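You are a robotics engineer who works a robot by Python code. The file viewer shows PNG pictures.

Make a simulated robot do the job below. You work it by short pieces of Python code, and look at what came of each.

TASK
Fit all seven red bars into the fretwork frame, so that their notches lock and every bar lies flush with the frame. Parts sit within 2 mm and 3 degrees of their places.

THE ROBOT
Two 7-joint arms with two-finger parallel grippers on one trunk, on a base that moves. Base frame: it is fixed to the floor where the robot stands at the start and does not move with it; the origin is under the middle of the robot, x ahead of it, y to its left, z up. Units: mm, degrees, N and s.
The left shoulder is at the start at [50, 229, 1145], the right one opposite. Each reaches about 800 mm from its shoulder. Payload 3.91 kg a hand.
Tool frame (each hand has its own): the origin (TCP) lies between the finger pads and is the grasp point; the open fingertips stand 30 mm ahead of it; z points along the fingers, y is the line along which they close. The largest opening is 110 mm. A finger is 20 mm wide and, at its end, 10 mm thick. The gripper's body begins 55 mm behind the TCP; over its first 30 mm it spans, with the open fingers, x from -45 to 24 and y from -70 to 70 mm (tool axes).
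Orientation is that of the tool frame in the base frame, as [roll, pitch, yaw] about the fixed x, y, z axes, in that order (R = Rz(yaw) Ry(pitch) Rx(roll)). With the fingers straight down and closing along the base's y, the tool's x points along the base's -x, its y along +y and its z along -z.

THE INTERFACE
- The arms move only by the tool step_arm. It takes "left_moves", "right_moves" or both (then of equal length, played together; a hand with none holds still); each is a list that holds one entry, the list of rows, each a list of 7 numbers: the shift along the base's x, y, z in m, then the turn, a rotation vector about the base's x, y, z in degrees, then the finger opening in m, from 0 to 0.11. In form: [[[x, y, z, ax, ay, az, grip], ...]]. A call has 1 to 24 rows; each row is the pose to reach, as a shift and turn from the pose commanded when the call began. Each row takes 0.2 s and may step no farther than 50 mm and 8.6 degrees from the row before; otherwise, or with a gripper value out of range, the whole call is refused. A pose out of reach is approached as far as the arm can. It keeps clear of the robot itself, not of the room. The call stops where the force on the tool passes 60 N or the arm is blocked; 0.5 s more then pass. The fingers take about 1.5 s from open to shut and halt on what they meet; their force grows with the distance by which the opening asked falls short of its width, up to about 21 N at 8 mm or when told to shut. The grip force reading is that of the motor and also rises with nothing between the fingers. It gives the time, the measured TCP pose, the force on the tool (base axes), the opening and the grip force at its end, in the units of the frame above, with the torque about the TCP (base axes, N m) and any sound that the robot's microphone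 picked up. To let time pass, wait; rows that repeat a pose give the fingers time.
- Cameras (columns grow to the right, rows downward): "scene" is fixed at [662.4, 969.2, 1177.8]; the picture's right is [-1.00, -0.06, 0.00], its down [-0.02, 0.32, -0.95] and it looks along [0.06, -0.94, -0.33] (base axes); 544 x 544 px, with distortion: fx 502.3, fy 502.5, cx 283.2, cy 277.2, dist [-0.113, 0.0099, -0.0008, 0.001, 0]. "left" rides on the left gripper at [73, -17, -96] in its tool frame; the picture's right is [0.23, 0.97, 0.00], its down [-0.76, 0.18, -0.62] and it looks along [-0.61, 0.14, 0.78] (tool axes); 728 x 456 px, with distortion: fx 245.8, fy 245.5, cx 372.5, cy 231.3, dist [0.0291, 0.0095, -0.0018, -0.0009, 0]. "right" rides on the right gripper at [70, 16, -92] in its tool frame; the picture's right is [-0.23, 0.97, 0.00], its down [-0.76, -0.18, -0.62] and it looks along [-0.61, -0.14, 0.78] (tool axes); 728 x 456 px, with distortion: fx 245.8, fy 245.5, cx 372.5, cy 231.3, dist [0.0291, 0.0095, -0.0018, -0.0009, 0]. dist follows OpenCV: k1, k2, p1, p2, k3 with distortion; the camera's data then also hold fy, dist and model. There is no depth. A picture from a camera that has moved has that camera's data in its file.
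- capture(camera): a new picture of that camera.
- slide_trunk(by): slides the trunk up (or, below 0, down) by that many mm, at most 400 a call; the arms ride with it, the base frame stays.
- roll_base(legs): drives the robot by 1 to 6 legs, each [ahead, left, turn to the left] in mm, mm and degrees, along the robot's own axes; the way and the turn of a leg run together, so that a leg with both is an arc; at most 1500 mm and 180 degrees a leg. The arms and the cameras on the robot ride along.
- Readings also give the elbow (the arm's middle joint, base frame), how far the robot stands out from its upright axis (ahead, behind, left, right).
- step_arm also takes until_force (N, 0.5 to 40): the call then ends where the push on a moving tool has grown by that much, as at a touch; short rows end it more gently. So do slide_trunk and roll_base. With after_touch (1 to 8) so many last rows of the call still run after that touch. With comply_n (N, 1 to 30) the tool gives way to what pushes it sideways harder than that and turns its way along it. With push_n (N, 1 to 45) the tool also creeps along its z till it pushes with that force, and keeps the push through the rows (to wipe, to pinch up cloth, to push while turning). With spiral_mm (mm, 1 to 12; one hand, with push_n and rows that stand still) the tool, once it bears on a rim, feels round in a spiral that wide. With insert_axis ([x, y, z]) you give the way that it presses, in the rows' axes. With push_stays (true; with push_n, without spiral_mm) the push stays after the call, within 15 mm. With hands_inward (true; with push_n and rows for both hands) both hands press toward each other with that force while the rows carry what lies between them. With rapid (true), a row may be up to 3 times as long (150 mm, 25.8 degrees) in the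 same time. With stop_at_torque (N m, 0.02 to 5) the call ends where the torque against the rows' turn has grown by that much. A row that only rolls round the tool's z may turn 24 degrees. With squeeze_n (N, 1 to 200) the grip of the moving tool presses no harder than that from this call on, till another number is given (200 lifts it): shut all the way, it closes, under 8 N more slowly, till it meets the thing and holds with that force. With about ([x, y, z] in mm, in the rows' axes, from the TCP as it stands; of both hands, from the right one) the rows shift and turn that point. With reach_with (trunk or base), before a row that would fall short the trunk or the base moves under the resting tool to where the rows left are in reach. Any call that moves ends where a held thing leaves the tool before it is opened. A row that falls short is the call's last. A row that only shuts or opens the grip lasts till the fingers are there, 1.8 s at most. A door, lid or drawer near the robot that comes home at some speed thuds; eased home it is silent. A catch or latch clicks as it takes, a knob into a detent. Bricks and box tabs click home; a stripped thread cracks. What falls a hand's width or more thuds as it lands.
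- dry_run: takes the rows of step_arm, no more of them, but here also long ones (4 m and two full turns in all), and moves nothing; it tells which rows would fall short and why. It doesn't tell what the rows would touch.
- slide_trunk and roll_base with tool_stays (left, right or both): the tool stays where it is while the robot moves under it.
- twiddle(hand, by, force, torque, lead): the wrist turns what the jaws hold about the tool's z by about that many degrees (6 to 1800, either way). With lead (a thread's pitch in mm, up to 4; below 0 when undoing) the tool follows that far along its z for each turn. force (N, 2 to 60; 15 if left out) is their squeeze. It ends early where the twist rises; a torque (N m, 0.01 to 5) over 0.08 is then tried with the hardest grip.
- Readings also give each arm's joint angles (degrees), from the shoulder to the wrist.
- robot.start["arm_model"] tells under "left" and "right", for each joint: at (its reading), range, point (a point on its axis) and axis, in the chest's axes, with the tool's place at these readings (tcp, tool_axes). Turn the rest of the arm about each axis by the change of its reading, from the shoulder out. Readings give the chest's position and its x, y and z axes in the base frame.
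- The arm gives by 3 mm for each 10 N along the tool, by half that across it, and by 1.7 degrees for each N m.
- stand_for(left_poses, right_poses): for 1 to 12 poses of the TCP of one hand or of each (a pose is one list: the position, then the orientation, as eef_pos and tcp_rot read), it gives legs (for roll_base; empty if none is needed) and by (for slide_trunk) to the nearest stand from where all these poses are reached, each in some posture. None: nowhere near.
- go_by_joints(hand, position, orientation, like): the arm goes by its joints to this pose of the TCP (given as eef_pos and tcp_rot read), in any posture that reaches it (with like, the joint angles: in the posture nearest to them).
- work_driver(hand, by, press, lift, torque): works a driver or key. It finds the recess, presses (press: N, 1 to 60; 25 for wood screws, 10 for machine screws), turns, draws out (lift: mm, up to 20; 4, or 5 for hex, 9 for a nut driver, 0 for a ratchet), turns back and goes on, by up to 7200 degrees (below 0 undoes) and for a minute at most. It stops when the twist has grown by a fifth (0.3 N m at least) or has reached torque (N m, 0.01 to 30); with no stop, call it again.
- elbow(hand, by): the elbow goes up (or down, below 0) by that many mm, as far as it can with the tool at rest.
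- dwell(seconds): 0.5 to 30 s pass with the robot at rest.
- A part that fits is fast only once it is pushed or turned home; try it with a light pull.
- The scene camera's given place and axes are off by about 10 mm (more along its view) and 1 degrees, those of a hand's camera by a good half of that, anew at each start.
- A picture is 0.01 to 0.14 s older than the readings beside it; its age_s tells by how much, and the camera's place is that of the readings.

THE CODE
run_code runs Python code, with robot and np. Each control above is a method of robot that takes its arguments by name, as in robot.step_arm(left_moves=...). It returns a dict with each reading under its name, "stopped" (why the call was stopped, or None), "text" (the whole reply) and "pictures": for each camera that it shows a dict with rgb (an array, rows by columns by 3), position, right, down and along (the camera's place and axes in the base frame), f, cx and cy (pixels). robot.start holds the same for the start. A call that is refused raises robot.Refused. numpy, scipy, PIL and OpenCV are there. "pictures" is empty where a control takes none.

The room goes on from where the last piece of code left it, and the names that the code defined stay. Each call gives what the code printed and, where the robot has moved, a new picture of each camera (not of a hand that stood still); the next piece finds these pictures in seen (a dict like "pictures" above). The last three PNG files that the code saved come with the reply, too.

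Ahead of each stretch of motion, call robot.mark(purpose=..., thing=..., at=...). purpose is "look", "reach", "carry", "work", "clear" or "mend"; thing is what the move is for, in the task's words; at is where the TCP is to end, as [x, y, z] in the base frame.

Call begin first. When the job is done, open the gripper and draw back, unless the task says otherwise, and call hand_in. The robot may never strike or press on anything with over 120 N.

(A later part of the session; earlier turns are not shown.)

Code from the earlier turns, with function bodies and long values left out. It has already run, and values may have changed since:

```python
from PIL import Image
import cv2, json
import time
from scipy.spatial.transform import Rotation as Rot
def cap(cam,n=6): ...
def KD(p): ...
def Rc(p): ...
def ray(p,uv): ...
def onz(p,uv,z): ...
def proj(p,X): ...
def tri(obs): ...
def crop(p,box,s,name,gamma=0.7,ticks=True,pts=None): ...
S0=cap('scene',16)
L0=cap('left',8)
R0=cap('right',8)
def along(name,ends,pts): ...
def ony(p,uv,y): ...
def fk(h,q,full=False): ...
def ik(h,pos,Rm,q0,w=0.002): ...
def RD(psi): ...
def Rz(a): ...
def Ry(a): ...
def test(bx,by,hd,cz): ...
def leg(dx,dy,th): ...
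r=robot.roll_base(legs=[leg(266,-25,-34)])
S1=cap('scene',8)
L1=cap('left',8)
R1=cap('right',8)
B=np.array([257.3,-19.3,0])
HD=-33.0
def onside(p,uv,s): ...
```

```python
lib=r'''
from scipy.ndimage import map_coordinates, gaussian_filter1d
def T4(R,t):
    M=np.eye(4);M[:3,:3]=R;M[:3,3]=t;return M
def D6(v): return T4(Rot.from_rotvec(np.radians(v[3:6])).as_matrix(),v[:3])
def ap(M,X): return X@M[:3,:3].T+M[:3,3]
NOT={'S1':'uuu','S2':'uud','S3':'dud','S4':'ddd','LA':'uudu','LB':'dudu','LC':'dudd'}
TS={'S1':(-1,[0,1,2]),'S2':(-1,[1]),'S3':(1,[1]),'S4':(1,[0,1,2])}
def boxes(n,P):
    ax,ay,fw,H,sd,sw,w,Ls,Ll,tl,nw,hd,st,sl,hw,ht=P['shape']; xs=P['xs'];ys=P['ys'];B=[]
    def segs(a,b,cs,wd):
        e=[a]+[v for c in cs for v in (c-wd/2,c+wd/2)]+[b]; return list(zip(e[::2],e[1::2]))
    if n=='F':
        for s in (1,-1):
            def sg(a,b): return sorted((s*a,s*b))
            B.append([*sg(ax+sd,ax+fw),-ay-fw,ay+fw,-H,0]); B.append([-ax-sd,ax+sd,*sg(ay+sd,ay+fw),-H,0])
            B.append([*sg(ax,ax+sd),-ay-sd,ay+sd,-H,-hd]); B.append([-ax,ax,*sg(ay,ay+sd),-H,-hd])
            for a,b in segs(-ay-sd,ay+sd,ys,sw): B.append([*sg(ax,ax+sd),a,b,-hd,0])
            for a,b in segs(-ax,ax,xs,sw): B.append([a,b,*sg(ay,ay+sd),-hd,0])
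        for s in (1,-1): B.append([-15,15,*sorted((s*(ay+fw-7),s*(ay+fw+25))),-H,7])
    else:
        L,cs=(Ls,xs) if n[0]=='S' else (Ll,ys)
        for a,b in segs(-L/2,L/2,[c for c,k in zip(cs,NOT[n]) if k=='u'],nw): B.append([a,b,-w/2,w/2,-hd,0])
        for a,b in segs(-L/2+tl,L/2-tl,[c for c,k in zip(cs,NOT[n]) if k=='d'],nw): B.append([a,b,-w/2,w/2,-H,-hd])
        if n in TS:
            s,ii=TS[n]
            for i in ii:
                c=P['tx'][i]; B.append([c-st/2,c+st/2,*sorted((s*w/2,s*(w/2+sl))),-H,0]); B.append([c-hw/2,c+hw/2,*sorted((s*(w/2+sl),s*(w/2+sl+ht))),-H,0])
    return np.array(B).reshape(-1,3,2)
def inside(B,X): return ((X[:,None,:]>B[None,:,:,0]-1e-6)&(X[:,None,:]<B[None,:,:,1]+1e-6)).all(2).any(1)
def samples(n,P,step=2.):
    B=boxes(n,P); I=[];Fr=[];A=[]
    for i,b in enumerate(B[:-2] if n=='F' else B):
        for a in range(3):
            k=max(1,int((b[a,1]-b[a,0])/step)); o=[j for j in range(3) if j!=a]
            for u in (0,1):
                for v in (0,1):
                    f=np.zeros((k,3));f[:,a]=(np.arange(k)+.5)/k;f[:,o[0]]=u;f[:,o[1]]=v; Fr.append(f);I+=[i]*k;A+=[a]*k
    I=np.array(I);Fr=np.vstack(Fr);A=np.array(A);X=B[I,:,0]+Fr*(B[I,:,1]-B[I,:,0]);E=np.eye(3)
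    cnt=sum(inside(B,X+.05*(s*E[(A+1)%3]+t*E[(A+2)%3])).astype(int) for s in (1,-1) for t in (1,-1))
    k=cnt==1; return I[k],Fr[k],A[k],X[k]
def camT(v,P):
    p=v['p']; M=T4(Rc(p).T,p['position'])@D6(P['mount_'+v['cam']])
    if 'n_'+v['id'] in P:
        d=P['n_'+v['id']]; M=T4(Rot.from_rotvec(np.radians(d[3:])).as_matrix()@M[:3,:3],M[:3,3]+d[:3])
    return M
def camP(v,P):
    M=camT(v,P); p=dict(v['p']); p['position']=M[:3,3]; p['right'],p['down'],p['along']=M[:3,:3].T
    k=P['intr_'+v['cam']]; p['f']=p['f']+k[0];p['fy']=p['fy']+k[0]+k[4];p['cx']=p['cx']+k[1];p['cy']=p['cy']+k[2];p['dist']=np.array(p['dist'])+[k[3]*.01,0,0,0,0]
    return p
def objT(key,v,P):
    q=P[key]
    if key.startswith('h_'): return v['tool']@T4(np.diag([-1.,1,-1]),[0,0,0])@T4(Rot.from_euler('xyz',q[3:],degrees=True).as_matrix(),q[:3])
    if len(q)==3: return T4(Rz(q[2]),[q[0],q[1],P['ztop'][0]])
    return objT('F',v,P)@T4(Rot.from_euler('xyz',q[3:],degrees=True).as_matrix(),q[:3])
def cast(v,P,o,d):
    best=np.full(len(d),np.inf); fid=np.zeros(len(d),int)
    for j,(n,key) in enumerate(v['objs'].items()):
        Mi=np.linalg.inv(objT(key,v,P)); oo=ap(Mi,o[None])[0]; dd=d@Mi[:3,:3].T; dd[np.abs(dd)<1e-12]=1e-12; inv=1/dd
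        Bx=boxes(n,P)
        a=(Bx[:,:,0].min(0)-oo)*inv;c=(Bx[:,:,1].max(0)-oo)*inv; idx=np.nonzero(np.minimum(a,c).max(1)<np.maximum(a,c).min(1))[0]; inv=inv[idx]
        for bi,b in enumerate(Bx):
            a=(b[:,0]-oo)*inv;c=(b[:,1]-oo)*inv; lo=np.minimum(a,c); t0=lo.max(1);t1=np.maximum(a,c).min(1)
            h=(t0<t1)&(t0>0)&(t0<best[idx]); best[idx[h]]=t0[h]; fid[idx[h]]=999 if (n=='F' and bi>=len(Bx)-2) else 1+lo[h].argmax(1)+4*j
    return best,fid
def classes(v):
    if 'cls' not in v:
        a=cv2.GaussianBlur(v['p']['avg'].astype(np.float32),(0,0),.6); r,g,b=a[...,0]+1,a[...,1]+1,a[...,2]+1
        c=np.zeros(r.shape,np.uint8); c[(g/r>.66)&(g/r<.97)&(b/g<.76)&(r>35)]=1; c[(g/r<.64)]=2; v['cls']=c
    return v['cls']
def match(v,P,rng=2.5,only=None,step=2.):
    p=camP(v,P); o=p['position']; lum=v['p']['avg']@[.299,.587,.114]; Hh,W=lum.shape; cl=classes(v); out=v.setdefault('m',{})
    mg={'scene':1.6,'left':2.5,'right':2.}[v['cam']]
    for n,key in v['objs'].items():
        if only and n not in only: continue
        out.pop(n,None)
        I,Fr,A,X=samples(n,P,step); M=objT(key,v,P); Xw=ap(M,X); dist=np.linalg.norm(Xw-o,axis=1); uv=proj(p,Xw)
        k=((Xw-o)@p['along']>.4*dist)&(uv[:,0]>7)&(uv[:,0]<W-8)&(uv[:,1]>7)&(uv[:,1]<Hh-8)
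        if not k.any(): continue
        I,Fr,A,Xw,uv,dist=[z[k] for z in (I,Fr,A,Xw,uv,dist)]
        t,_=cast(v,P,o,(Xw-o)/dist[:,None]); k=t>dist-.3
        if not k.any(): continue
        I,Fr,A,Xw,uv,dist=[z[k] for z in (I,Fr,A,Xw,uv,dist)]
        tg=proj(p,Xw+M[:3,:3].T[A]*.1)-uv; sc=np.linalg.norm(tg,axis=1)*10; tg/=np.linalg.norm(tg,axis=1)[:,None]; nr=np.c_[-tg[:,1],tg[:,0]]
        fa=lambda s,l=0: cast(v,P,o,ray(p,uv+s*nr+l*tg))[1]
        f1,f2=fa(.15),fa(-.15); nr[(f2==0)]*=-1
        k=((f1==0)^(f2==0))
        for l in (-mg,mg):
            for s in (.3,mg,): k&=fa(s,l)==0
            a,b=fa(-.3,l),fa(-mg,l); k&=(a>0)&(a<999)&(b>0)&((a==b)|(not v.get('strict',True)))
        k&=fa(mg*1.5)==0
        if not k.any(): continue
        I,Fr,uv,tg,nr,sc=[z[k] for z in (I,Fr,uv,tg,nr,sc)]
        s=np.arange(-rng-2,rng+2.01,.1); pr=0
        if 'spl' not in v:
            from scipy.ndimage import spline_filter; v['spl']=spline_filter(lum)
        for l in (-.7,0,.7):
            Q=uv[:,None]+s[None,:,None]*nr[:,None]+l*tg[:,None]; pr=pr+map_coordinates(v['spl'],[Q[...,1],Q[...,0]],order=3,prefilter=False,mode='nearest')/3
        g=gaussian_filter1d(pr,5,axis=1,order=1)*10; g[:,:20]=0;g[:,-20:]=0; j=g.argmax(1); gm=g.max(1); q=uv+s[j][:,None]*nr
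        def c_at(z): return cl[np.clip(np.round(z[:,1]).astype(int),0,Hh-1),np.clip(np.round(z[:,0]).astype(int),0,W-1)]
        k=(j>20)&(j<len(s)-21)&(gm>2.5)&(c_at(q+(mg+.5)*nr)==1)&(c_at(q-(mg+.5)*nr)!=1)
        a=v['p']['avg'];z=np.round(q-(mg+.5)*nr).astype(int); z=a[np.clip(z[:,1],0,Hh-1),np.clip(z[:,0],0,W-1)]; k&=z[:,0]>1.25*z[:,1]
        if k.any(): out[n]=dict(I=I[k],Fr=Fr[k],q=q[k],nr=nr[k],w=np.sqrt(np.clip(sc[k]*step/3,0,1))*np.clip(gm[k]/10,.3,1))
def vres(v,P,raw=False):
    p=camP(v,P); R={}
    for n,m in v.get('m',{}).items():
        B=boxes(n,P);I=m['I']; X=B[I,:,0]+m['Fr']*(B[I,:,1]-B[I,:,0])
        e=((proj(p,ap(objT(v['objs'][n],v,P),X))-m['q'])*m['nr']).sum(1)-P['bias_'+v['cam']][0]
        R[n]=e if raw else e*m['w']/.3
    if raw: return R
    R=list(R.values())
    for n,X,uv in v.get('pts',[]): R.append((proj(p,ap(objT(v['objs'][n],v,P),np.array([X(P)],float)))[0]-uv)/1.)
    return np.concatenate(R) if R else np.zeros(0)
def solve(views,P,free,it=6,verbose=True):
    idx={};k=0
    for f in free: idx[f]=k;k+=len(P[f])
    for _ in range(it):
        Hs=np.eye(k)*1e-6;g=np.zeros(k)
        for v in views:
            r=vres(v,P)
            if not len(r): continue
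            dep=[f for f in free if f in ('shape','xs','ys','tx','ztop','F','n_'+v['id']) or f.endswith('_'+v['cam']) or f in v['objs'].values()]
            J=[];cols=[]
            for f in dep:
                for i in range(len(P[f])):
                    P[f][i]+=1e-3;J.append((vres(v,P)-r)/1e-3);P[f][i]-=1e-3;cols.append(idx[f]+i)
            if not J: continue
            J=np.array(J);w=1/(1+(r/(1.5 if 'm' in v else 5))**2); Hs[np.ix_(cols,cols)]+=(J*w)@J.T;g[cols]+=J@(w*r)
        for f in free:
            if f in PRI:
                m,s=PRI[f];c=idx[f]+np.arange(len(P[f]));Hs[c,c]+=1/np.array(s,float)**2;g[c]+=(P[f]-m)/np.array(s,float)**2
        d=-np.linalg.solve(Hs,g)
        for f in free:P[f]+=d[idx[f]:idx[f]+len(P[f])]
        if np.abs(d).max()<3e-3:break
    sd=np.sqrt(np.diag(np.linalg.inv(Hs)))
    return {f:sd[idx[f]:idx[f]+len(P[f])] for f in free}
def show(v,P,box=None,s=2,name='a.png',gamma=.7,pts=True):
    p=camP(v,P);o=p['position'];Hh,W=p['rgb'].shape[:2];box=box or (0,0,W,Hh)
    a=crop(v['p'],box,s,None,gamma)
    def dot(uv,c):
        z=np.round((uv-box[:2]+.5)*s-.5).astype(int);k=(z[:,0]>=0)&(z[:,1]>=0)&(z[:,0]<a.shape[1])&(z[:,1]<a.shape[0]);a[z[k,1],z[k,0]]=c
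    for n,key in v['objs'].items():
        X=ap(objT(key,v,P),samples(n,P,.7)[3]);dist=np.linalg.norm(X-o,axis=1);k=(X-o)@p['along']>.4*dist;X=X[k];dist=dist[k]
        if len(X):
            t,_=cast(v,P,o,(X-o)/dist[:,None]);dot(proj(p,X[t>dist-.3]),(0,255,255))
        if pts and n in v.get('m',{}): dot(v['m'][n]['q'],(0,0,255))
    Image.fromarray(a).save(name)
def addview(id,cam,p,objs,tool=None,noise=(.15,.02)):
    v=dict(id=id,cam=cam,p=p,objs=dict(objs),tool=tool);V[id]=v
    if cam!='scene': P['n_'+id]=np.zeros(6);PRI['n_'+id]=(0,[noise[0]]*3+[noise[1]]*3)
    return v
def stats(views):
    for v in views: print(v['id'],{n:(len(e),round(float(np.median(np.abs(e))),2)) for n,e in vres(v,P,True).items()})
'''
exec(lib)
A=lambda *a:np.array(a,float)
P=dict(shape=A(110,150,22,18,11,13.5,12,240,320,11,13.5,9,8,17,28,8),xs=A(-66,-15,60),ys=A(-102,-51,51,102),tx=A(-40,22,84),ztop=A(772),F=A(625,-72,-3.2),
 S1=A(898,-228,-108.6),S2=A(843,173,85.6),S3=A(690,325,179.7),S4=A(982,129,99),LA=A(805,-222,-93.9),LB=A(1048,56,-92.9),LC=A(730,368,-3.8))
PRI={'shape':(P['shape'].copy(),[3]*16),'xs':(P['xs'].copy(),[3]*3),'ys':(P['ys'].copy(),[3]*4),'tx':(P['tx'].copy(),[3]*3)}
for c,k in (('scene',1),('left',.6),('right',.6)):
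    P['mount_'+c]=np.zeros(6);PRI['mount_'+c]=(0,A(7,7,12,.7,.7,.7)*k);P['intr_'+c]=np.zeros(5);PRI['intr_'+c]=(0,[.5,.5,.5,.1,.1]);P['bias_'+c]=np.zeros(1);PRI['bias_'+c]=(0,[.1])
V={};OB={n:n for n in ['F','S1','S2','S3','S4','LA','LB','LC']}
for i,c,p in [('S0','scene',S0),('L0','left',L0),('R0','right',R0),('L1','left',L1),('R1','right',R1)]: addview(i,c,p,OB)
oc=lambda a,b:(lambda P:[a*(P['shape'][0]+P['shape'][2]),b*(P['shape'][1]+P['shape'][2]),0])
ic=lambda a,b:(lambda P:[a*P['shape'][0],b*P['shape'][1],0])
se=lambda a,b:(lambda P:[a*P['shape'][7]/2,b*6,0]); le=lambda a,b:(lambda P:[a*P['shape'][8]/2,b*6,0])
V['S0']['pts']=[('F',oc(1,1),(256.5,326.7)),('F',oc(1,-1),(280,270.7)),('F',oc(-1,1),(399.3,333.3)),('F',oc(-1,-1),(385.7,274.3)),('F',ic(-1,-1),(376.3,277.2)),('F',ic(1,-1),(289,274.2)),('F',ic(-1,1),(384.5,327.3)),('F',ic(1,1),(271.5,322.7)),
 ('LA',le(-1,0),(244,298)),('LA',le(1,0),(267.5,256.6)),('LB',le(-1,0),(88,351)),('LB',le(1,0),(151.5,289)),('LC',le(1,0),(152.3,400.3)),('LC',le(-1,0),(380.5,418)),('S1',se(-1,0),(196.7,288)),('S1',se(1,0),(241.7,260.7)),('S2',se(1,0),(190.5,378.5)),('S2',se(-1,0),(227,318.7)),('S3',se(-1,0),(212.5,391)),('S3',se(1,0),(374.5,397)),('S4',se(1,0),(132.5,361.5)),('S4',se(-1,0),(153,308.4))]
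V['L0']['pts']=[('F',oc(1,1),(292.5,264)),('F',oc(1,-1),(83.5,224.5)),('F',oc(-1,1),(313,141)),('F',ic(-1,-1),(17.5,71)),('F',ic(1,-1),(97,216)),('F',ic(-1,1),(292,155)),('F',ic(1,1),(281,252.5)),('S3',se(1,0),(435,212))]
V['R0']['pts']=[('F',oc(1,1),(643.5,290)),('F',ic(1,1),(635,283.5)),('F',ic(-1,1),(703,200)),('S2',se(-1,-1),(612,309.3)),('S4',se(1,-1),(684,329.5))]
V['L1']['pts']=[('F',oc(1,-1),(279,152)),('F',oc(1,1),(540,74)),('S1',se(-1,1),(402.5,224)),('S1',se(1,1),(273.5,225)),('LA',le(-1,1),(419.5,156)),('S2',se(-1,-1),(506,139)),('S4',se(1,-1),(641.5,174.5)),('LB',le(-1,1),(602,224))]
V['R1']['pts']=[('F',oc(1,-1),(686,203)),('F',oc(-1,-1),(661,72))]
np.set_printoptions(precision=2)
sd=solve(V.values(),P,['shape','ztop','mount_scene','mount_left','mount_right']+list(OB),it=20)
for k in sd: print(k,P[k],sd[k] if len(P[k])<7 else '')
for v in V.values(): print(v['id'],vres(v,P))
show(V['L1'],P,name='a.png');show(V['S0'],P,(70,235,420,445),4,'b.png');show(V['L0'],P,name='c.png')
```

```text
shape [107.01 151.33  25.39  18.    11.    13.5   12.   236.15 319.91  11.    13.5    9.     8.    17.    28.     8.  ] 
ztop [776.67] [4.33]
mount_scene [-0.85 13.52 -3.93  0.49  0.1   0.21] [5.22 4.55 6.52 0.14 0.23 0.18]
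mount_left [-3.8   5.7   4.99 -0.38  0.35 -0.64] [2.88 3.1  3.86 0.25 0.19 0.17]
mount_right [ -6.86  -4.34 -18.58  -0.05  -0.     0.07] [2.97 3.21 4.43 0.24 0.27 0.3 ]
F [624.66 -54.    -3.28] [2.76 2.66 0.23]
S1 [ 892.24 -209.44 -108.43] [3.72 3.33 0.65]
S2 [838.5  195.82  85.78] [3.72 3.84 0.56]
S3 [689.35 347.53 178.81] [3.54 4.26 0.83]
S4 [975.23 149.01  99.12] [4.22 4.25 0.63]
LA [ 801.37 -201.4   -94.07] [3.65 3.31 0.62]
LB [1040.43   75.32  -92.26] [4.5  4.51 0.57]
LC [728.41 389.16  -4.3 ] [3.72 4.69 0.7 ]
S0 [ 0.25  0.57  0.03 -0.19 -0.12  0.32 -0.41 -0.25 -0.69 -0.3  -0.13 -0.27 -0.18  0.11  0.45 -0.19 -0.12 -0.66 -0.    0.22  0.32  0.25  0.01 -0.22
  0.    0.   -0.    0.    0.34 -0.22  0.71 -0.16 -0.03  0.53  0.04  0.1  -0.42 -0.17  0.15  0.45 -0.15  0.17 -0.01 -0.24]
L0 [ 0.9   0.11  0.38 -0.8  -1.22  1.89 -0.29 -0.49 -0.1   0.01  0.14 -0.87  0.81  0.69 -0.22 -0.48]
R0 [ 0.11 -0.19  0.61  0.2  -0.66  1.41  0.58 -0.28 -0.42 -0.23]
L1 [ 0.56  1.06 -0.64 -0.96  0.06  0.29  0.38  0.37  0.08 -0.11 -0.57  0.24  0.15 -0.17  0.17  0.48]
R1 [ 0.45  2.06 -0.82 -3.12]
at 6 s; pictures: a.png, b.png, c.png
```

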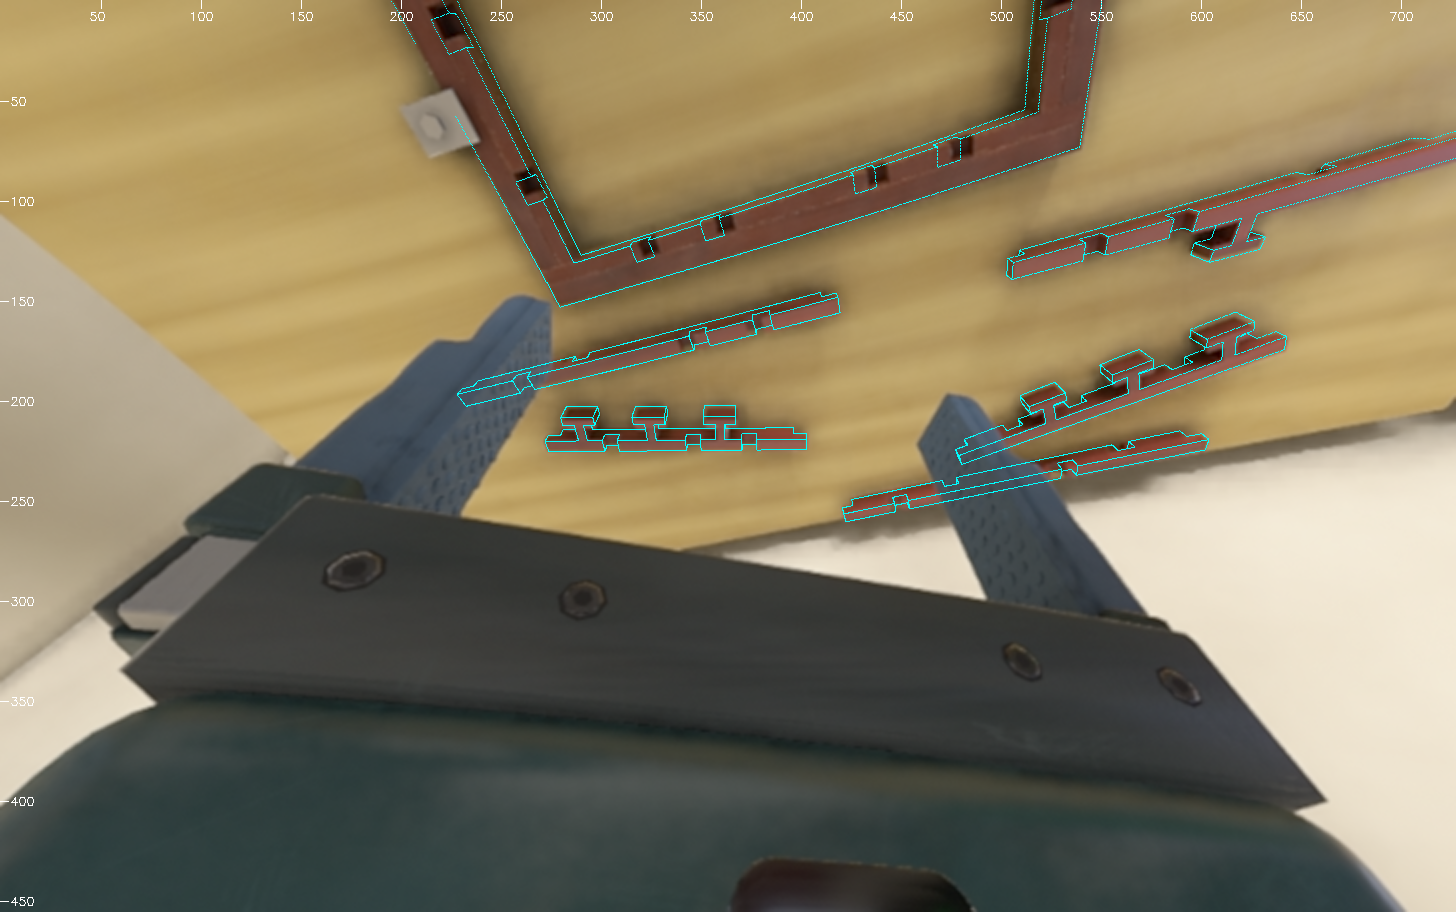

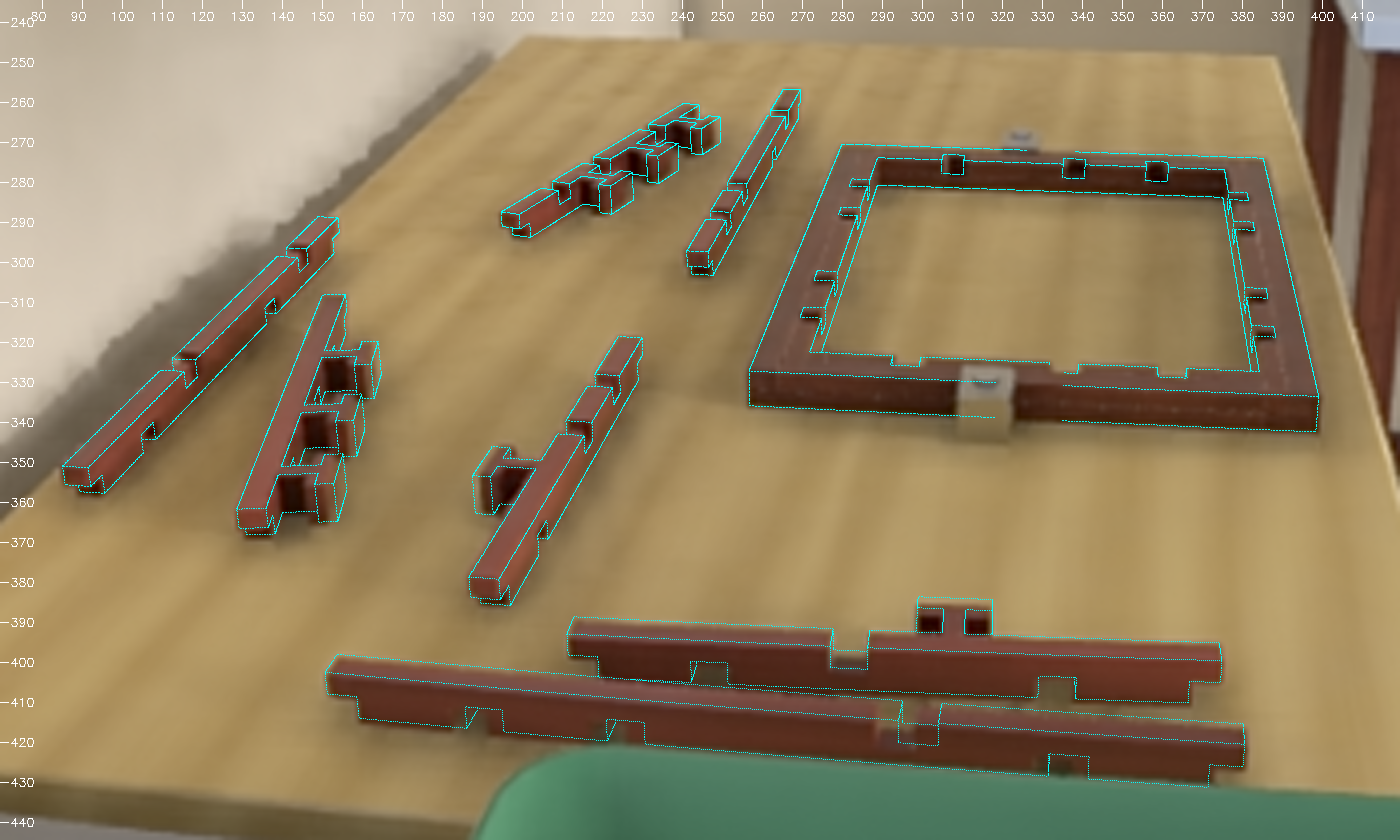

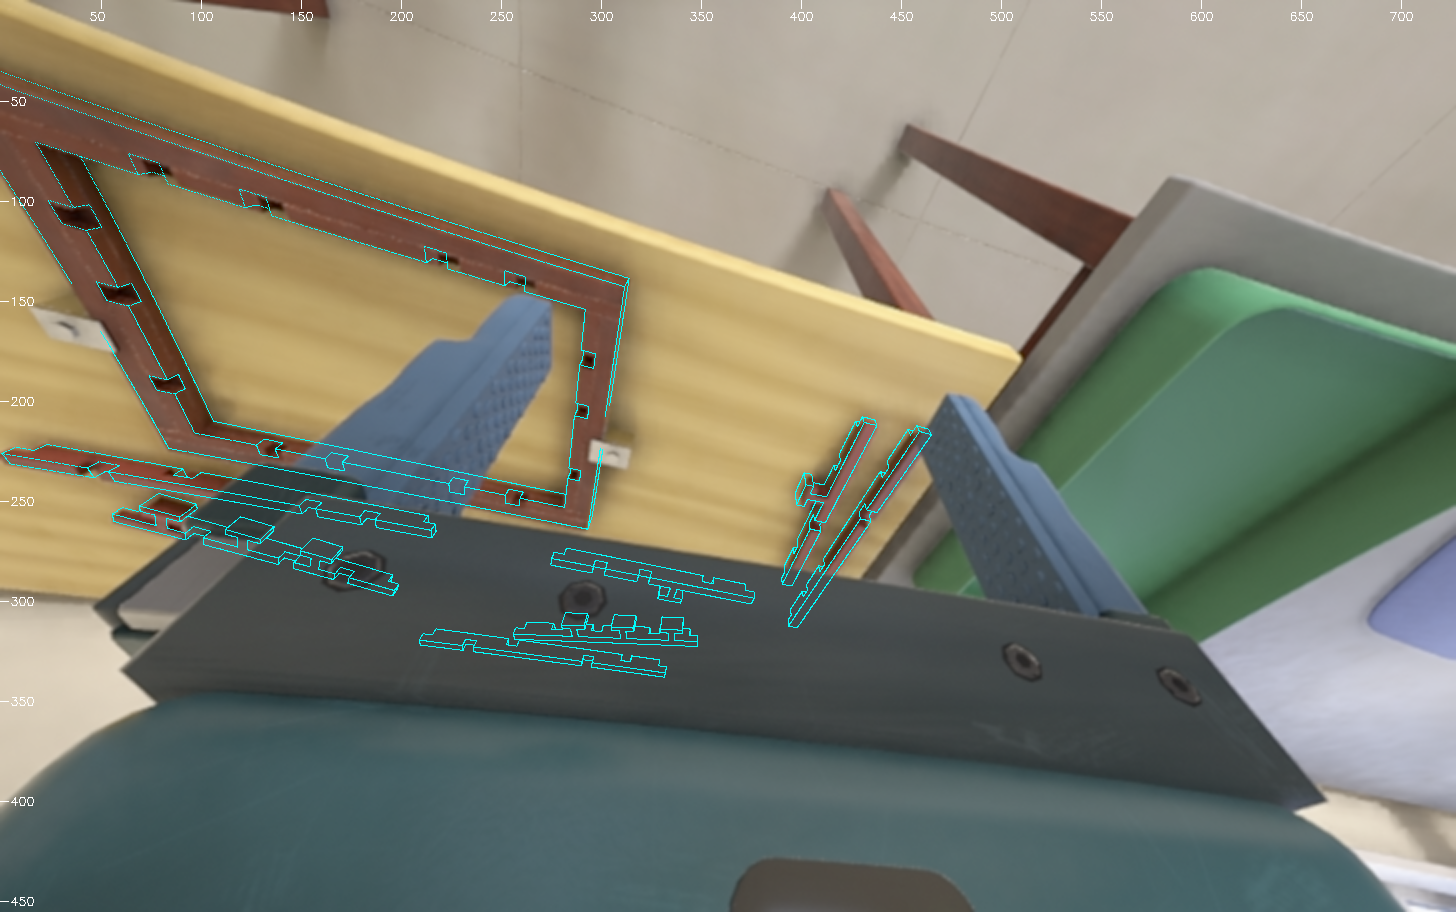

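```python
P['ys'][:]=[-99,-43,59,109];P['shape'][4]=9;P['shape'][13]=14;PRI['ys']=(P['ys'].copy(),[3]*4)
for v in V.values(): v['pts0']=v.pop('pts'); v['strict']=False
GL=['shape','xs','ys','tx','ztop']+[a+c for a in ('mount_','intr_','bias_') for c in ('scene','left','right')]
for c in ('scene','left','right'): PRI['intr_'+c]=(0,[2,2,2,.5,.5])
t=time.time()
for rng in (3,2.5,1.5):
    for v in V.values(): match(v,P,rng)
    sd=solve(V.values(),P,GL+list(OB)+['n_'+i for i in V if i!='S0'],it=4)
for k in sd: print(k,P[k],sd[k] if len(P[k])<7 else '')
stats(V.values());print(time.time()-t)
show(V['L1'],P,(190,0,728,280),3,name='a.png');show(V['S0'],P,(70,235,420,445),4,'b.png');show(V['R1'],P,(560,0,728,280),4,name='c.png')
```

```text
shape [108.12 150.12  25.87  19.97  10.49  13.13  12.26 236.67 320.64  10.55  13.51   9.72   7.84  13.61  28.33   8.2 ] 
xs [-66.14 -16.14  58.15] [0.41 0.28 0.34]
ys [-96.12 -41.78  58.09 108.48] [0.65 0.4  0.42 0.5 ]
tx [-41.22  21.14  83.25] [0.34 0.21 0.4 ]
ztop [778.4] [3.82]
mount_scene [-4.94 12.94 -9.82  0.35  0.16  0.32] [4.77 3.76 5.78 0.21 0.23 0.06]
mount_left [-4.69  0.47  3.5  -1.17  0.45 -0.51] [2.51 2.64 3.4  0.13 0.12 0.14]
mount_right [  1.62  -0.64 -18.93  -0.07  -0.23  -0.  ] [0.88 2.38 3.25 0.16 0.19 0.15]
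intr_scene [ 1.9  -1.    1.38 -0.13 -0.19] [1.09 1.45 1.82 0.45 0.5 ]
intr_left [ 1.11 -1.23  0.27 -0.19  1.15] [0.74 0.24 0.7  0.08 0.41]
intr_right [ 1.78 -0.59  0.67 -0.27 -0.18] [0.89 0.77 1.01 0.25 0.44]
bias_scene [0.2] [0.03]
bias_left [0.33] [0.03]
bias_right [0.24] [0.04]
F [624.69 -51.42  -3.68] [2.23 2.29 0.18]
S1 [ 892.94 -207.08 -108.75] [2.99 2.72 0.19]
S2 [840.72 196.26  85.38] [3.26 3.44 0.18]
S3 [690.59 352.03 179.11] [3.17 3.59 0.2 ]
S4 [976.44 150.74  98.42] [3.61 3.66 0.19]
LA [ 801.75 -200.2   -94.72] [2.67 2.47 0.19]
LB [1041.73   76.94  -92.49] [3.74 3.67 0.19]
LC [729.78 394.29  -4.77] [3.35 3.79 0.19]
n_L0 [-0.02  0.04  0.08 -0.01  0.01  0.  ] [0.14 0.15 0.14 0.02 0.02 0.02]
n_R0 [ 0.01 -0.04 -0.05 -0.02 -0.   -0.  ] [0.14 0.15 0.14 0.02 0.02 0.02]
n_L1 [-0.01 -0.05 -0.08  0.   -0.02 -0.  ] [0.15 0.14 0.14 0.02 0.02 0.02]
n_R1 [ 0.01  0.05  0.06  0.02 -0.01  0.  ] [0.15 0.14 0.14 0.02 0.02 0.02]
S0 {'F': (720, 0.12), 'S1': (135, 0.17), 'S2': (184, 0.1), 'S3': (183, 0.11), 'S4': (144, 0.23), 'LA': (202, 0.11), 'LB': (135, 0.14), 'LC': (147, 0.12)}
L0 {'F': (713, 0.11), 'S1': (36, 0.15), 'S3': (126, 0.16), 'LA': (99, 0.06), 'LC': (157, 0.06)}
R0 {'F': (459, 0.05), 'S2': (167, 0.1), 'S4': (70, 0.15), 'LB': (10, 0.01)}
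L1 {'F': (326, 0.14), 'S1': (189, 0.09), 'S2': (205, 0.13), 'S4': (165, 0.15), 'LA': (157, 0.21), 'LB': (117, 0.15)}
R1 {'F': (223, 0.09), 'S1': (88, 0.06), 'LA': (132, 0.08)}
8.357460498809814
at 6 s; pictures: a.png, b.png, c.png
```

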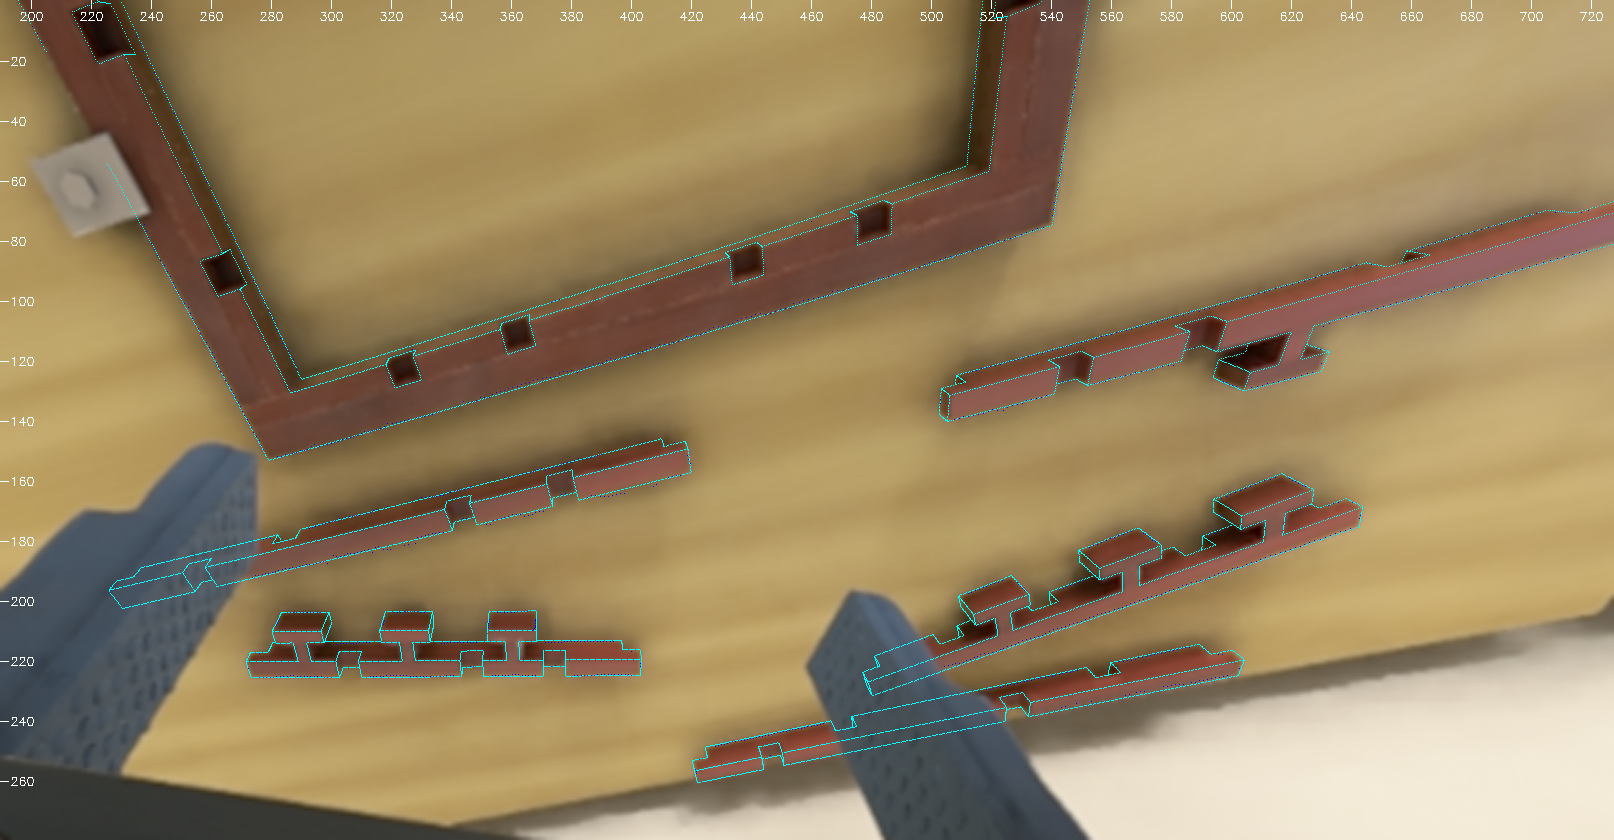

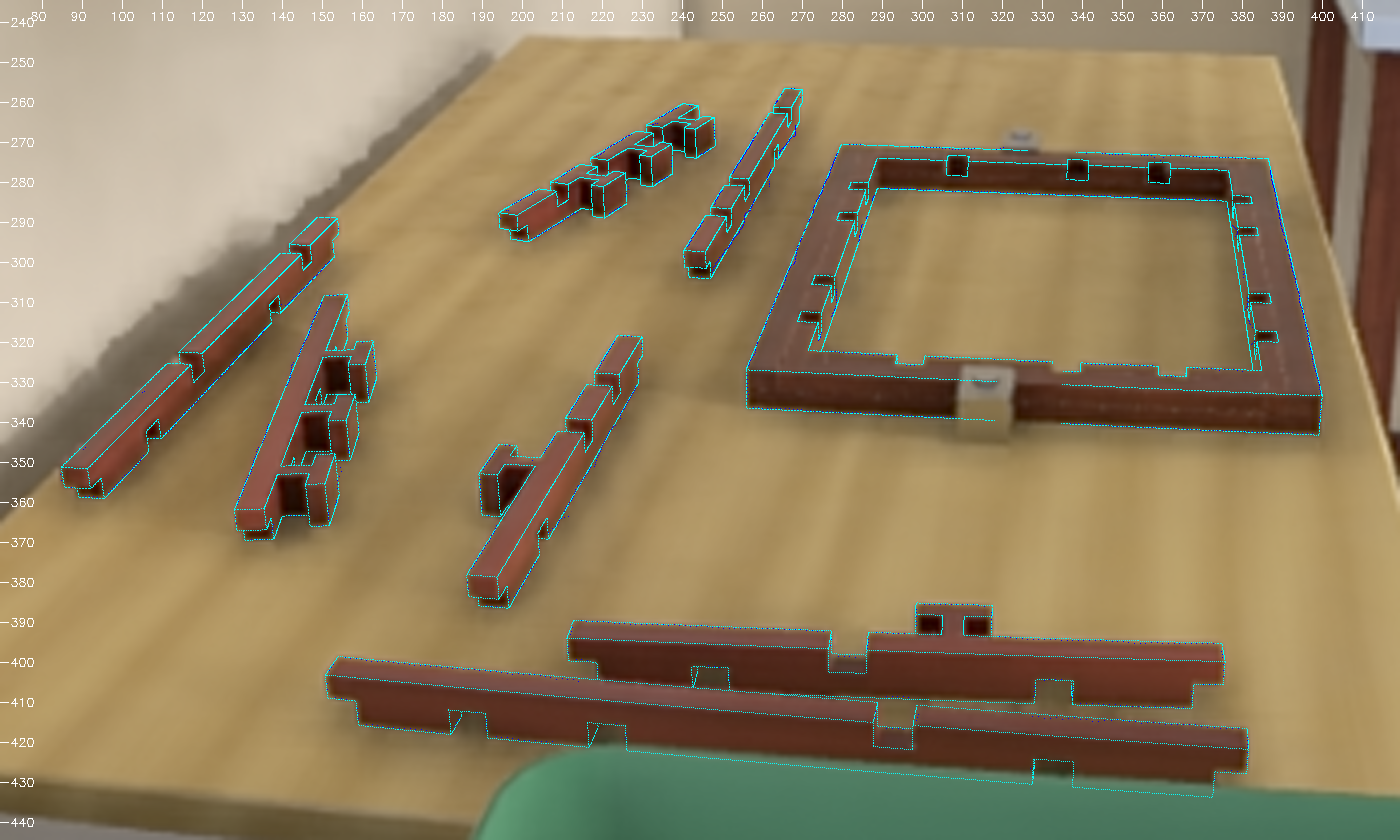

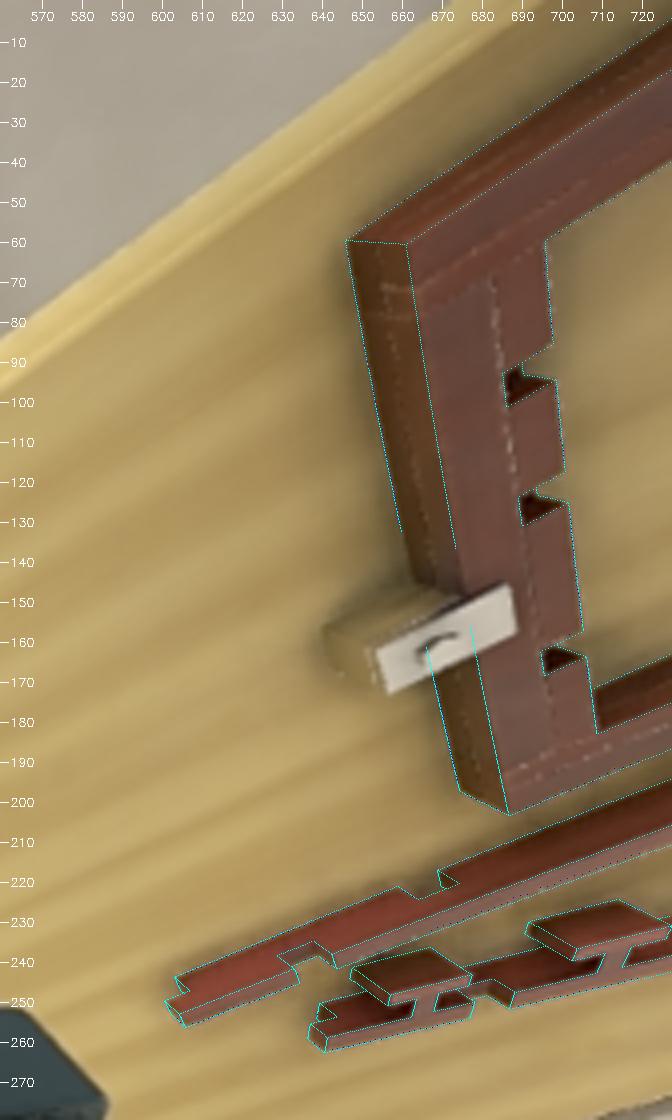

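```python
lib=lib.replace("B.append([-15,15,*sorted((s*(ay+fw-7),s*(ay+fw+25))),-H,7])","B.append([7,35,*sorted((s*(ay+fw-7),s*(ay+fw+22))),-H,5])");exec(lib)
def pose(r): return T4(Rot.from_euler('xyz',r['left_tcp_rot'],degrees=True).as_matrix(),r['left_eef_pos'])
ST=dict(cmd=pose(r),grip=110.,r=r)
def row(M,g):
    C=ST['cmd']; return [*map(float,(M[:3,3]-C[:3,3])/1000),*map(float,Rot.from_matrix(M[:3,:3]@C[:3,:3].T).as_rotvec(degrees=True)),float(g)/1000]
def PZ(x,y,z,psi,tx=0,ty=0): return T4(Rot.from_rotvec([tx,ty,0],degrees=True).as_matrix()@RD(psi),[x,y,z])
for n,w in [('S1',(895,-200,791,-108.7)),('pS1',(621,7,791,-3.7)),('pS1up',(621,7,830,-3.7)),('LB',(1035,77,791,-92.5,0,-14)),('pS3',(625,57,791,-3.7)),('pS3up',(625,57,830,-3.7))]:
    print(n,robot.dry_run(left_moves=[[row(PZ(*w),30)]])['text'])
print({k:v for k,v in L1.items() if k not in('rgb','avg')}, r['left_tcp_rot'],r['left_eef_pos'])
c=robot.capture(camera='left');print(c.keys(),c['text'])
```

```text
S1 every row is in reach
pS1 every row is in reach
pS1up every row is in reach
LB every row is in reach
pS3 every row is in reach
pS3up every row is in reach
{'position': array([ 653.5,  -53.9, 1136.1]), 'right': array([ 0.34,  0.94, -0.  ]), 'down': array([ 0.74, -0.27,  0.62]), 'along': array([ 0.59, -0.21, -0.78]), 'f': 245.8, 'cx': 372.5, 'cy': 231.3, 'fy': 245.5, 'dist': array([ 0.03,  0.01, -0.  , -0.  ,  0.  ]), 'model': 'radial', 'age_s': 0.05} [-180.0, 0.0, 147.0] [723.6, -79.6, 1040.2]
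dict_keys(['stopped', 'text', 'taken', 'pictures']) taken
at 6 s; pictures: scene
```

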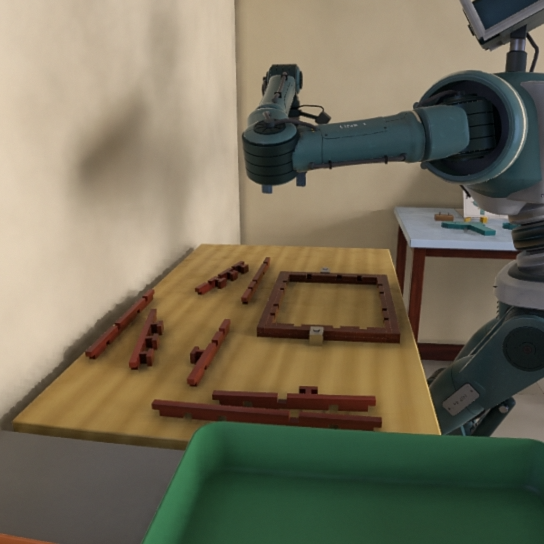

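```python
from scipy.interpolate import PchipInterpolator
ST['w']=A(*r['left_eef_pos'],-33.0,0,0)   # x,y,z,psi(unwrapped),tilt x,tilt y
def wof(M,ref):
    z=-M[:3,2]; ax=np.cross([0,0,1],z); s=np.linalg.norm(ax); tv=ax/max(s,1e-12)*np.degrees(np.arcsin(s))
    R=Rot.from_rotvec(-tv,degrees=True).as_matrix()@M[:3,:3]; psi=np.degrees(np.arctan2(-R[1,0],-R[0,0])); psi=ref+(psi-ref+180)%360-180
    return A(*M[:3,3],psi,tv[0],tv[1])
LOG=[]
def send(ws,gs,**kw):
    rows=[row(PZ(*w),g) for w,g in zip(ws,gs)]
    r=robot.step_arm(left_moves=[rows],**kw); ST['r']=r; ST['grip']=gs[-1]
    m=wof(pose(r),ws[-1][3]); ST['m']=m
    ST['w']=m.copy() if (r['stopped'] or 'now the measured' in r['text']) else np.array(ws[-1],float)
    ST['cmd']=PZ(*ST['w']); LOG.append(r)
    extra=[l for l in r['text'].split('\n') if l.split(':')[0] not in robot.start]
    print('t',r['clock'],'at',m,'err',m-ws[-1],'\n  F',r['left_contact_force'],'T',r['left_wrist_torque'],'gap',r['left_finger_gap'],r['left_gripper_force'],'q',r['left_joint angles'],'chest',r['chest position'][2],extra)
    return r
def W6(w): return np.r_[np.array(w,float),np.zeros(6-len(w))]
def plan(wps,v=36,om=8.0,nmin=3):
    Wp=np.array([ST['w']]+[W6(w) for w in wps]); d=np.diff(Wp,axis=0)
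    c=np.maximum(np.maximum(np.linalg.norm(d[:,:3],axis=1)/v,np.linalg.norm(d[:,3:],axis=1)/om),.8); s=np.r_[0,np.cumsum(c)]; f=PchipInterpolator(s,Wp)
    n=max(nmin,int(np.ceil(s[-1]))+1)
    while True:
        k=np.arange(n); sp=np.minimum(1,np.minimum(k+.8,n-k-.4)/2.); u=np.cumsum(sp)/sp.sum()*s[-1]; ws=f(np.minimum(u,s[-1])); dd=np.diff(np.vstack([Wp[0],ws]),axis=0)
        if np.linalg.norm(dd[:,:3],axis=1).max()<min(48,v*1.35) and np.linalg.norm(dd[:,3:],axis=1).max()<8.45: return ws
        n+=1
def go(wps,grip=None,v=36,nmin=3,**kw):
    ws=plan(wps,v,nmin=nmin); g=ST['grip'] if grip is None else grip
    for part in np.array_split(ws,int(np.ceil(len(ws)/24))):
        r=send(part,[g]*len(part),**kw)
        if r['stopped']: break
    return r
MN=[]
def look(id,objs=None,n=6):
    p=cap('left',n); C=T4(Rc(p).T,p['position']); MN.append(np.linalg.inv(pose(ST['r']))@C)
    v=addview(id,'left',p,objs or OB); v['strict']=False; return v
robot.mark(purpose='reach',thing='first short red bar',at=[895,-200,792])
r=robot.slide_trunk(by=-50);print(r['stopped'],r['left_eef_pos'],r['left_tcp_rot'],r['chest position'])
ST['w']=wof(pose(r),-33);ST['cmd']=PZ(*ST['w']);ST['r']=r
look('L2')
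go([[850,-170,895,-88]],grip=40)
look('L3')
for M in MN: print(M[:3,3],Rot.from_matrix(M[:3,:3]).as_euler('xyz',degrees=True))
```

```text
None [722.9, -80.7, 988.9] [-180.0, 0.0, 147.0] [255.5, -20.0, 1095.4]
t 9.8 at [ 849.5  -168.6   895.    -88.1     0.2     0.11] err [-0.5   1.4   0.   -0.1   0.2   0.11] 
  F [0.9, 0.4, -0.4] T [0.01, 0.02, -0.02] gap 40.1 0.2 q [82.8, 29.4, -78.5, 67.4, 81.1, -95.1, -18.1] chest 1094.8 ["left joints allow a turn about the tool's z of: [150.0, -190.0]", 'stops so far: 1']
[ 72.44 -15.69 -97.2 ] [-38.54   0.05  76.84]
[ 71.99 -15.7  -96.32] [-38.53   0.02  76.93]
at 10 s; pictures: scene, right, left
```

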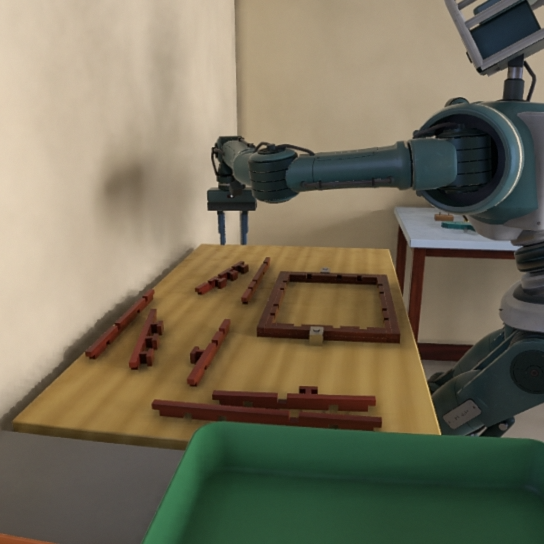

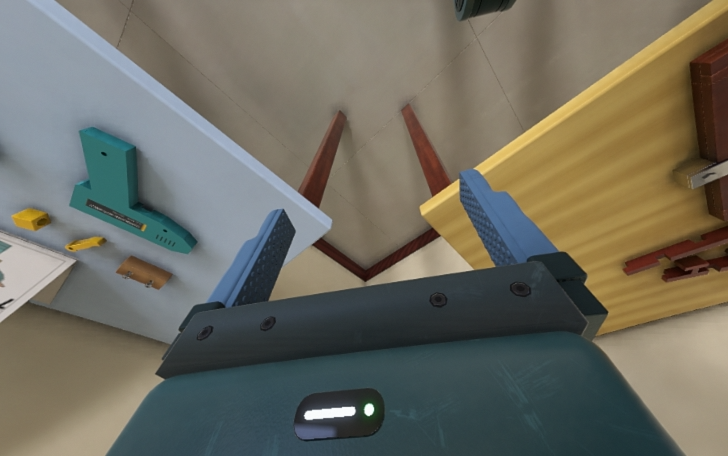

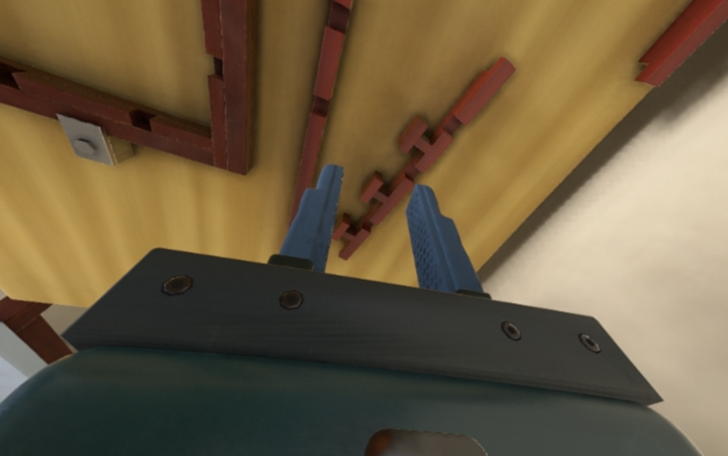

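```python
for i in ('L1','L2','L3'): print(V[i]['p']['position'],V[i]['p']['right'].tolist())
print([robot.capture(camera='left')['pictures']['left']['position'] for i in range(3)],seen['left']['position'])
def lock(v,rngs=(10,6,3)):
    k='n_'+v['id']; old=PRI[k]; PRI[k]=(0,[6,6,6,1,1,1])
    for g in rngs: match(v,P,g); solve([v],P,[k],it=12)
    PRI[k]=old; print(v['id'],'own offset',P[k])
lock(V['L2']);lock(V['L3'])
for k in ('n_L0','n_R0','n_R1'): PRI[k]=(0,[5,5,2,.1,.1,.5])
for k in ('n_L1','n_L2','n_L3'): PRI[k]=(0,[.5,.5,.5,.05,.05,.05])
def bundle(rngs=(2,1.5),extra=[],pr=True,views=None):
    views=list(views or V.values())
    keys=sorted({k for v in views for k in v['objs'].values()})
    for rng in rngs:
        if rng:
            for v in views: match(v,P,rng)
        sd=solve(views,P,GL+keys+extra+['n_'+v['id'] for v in views if v['cam']!='scene'],it=4)
    if pr:
        for k in sd: print(k,P[k],sd[k] if len(P[k])<7 and k[:2]!='n_' else '')
    return sd
sd=bundle();stats(V.values())
show(V['L3'],P,(0,0,728,300),2,name='a.png');show(V['L3'],P,(280,40,530,280),5,name='b.png')
```

```text
[ 653.5  -53.9 1136.1] [0.3414, 0.94, -0.0013]
[ 653.6  -54.4 1086.1] [0.3394, 0.9406, 0.0009]
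[831.6 -97.5 991.6] [0.9661, 0.2583, -0.0006]
[array([831.6, -97.5, 991.6]), array([831.6, -97.5, 991.6]), array([831.6, -97.5, 991.6])] [831.6 -97.5 991.6]
L2 own offset [ 0.36  0.31  0.38 -0.14 -0.01 -0.11]
L3 own offset [ 4.11  1.26  0.56 -0.13  0.18 -0.09]
shape [108.24 150.19  26.05  19.88  10.71  13.02  12.34 236.86 321.03  10.46  13.52   9.73   7.26  13.41  28.02   8.41] 
xs [-66.17 -16.08  58.16] [0.38 0.27 0.29]
ys [-96.15 -41.75  58.18 108.71] [0.44 0.39 0.39 0.48]
tx [-41.34  21.04  83.24] [0.23 0.16 0.34]
ztop [778.99] [3.64]
mount_scene [ -2.6   12.91 -14.09   0.36   0.14   0.33] [4.32 3.48 4.89 0.2  0.24 0.07]
mount_left [-3.31 -0.91  0.98 -1.16  0.51 -0.48] [1.   2.34 3.   0.11 0.13 0.16]
mount_right [  0.56  -0.68 -19.01   0.01  -0.05  -0.01] [2.99 3.05 4.11 0.17 0.25 0.24]
intr_scene [ 1.53 -1.18  1.26 -0.4  -0.18] [1.1  1.36 1.81 0.45 0.49]
intr_left [ 0.82 -0.67  0.15 -0.1   0.91] [0.6  0.16 0.63 0.09 0.36]
intr_right [ 1.95 -0.29  0.25 -0.09 -0.19] [0.99 1.04 1.   0.3  0.44]
bias_scene [0.18] [0.03]
bias_left [0.34] [0.03]
bias_right [0.23] [0.03]
F [621.99 -49.05  -3.67] [1.   1.02 0.2 ]
LA [ 799.52 -198.03  -94.77] [0.83 0.88 0.2 ]
LB [1040.21   79.93  -92.58] [1.8  1.83 0.21]
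LC [727.29 397.46  -4.79] [2.32 2.34 0.21]
S1 [ 890.69 -205.23 -108.87] [1.02 1.05 0.2 ]
S2 [838.48 199.13  85.38] [1.74 1.78 0.2 ]
S3 [688.04 355.13 179.04] [2.17 2.2  0.22]
S4 [974.51 154.    98.37] [1.83 1.87 0.21]
n_L0 [ 0.63  3.91  0.9  -0.14  0.17 -0.03] 
n_R0 [-3.17  2.82 -0.38 -0.05 -0.1  -0.03] 
n_L1 [-0.34 -0.14 -0.46  0.05 -0.05  0.04] 
n_R1 [-2.78  1.14  1.43  0.09  0.06 -0.01] 
n_L2 [ 0.29 -0.04  0.01 -0.06  0.   -0.05] 
n_L3 [ 0.1   0.06  0.38 -0.02 -0.02  0.02] 
S0 {'F': (740, 0.1), 'S1': (135, 0.18), 'S2': (183, 0.1), 'S3': (183, 0.1), 'S4': (139, 0.19), 'LA': (203, 0.13), 'LB': (135, 0.1), 'LC': (147, 0.11)}
L0 {'F': (728, 0.14), 'S1': (38, 0.15), 'S3': (125, 0.15), 'LA': (98, 0.14), 'LC': (157, 0.05)}
R0 {'F': (474, 0.06), 'S2': (167, 0.06), 'S4': (74, 0.17), 'LB': (12, 0.08)}
L1 {'F': (338, 0.15), 'S1': (189, 0.14), 'S2': (204, 0.15), 'S4': (163, 0.14), 'LA': (158, 0.26), 'LB': (116, 0.14)}
R1 {'F': (230, 0.07), 'S1': (86, 0.07), 'LA': (134, 0.07)}
L2 {'F': (351, 0.15), 'S1': (190, 0.14), 'S2': (173, 0.07), 'S4': (161, 0.14), 'LA': (168, 0.2), 'LB': (106, 0.05)}
L3 {'F': (190, 0.15), 'S1': (120, 0.14), 'LA': (48, 0.29), 'LB': (25, 0.07)}
at 10 s; pictures: a.png, b.png
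```

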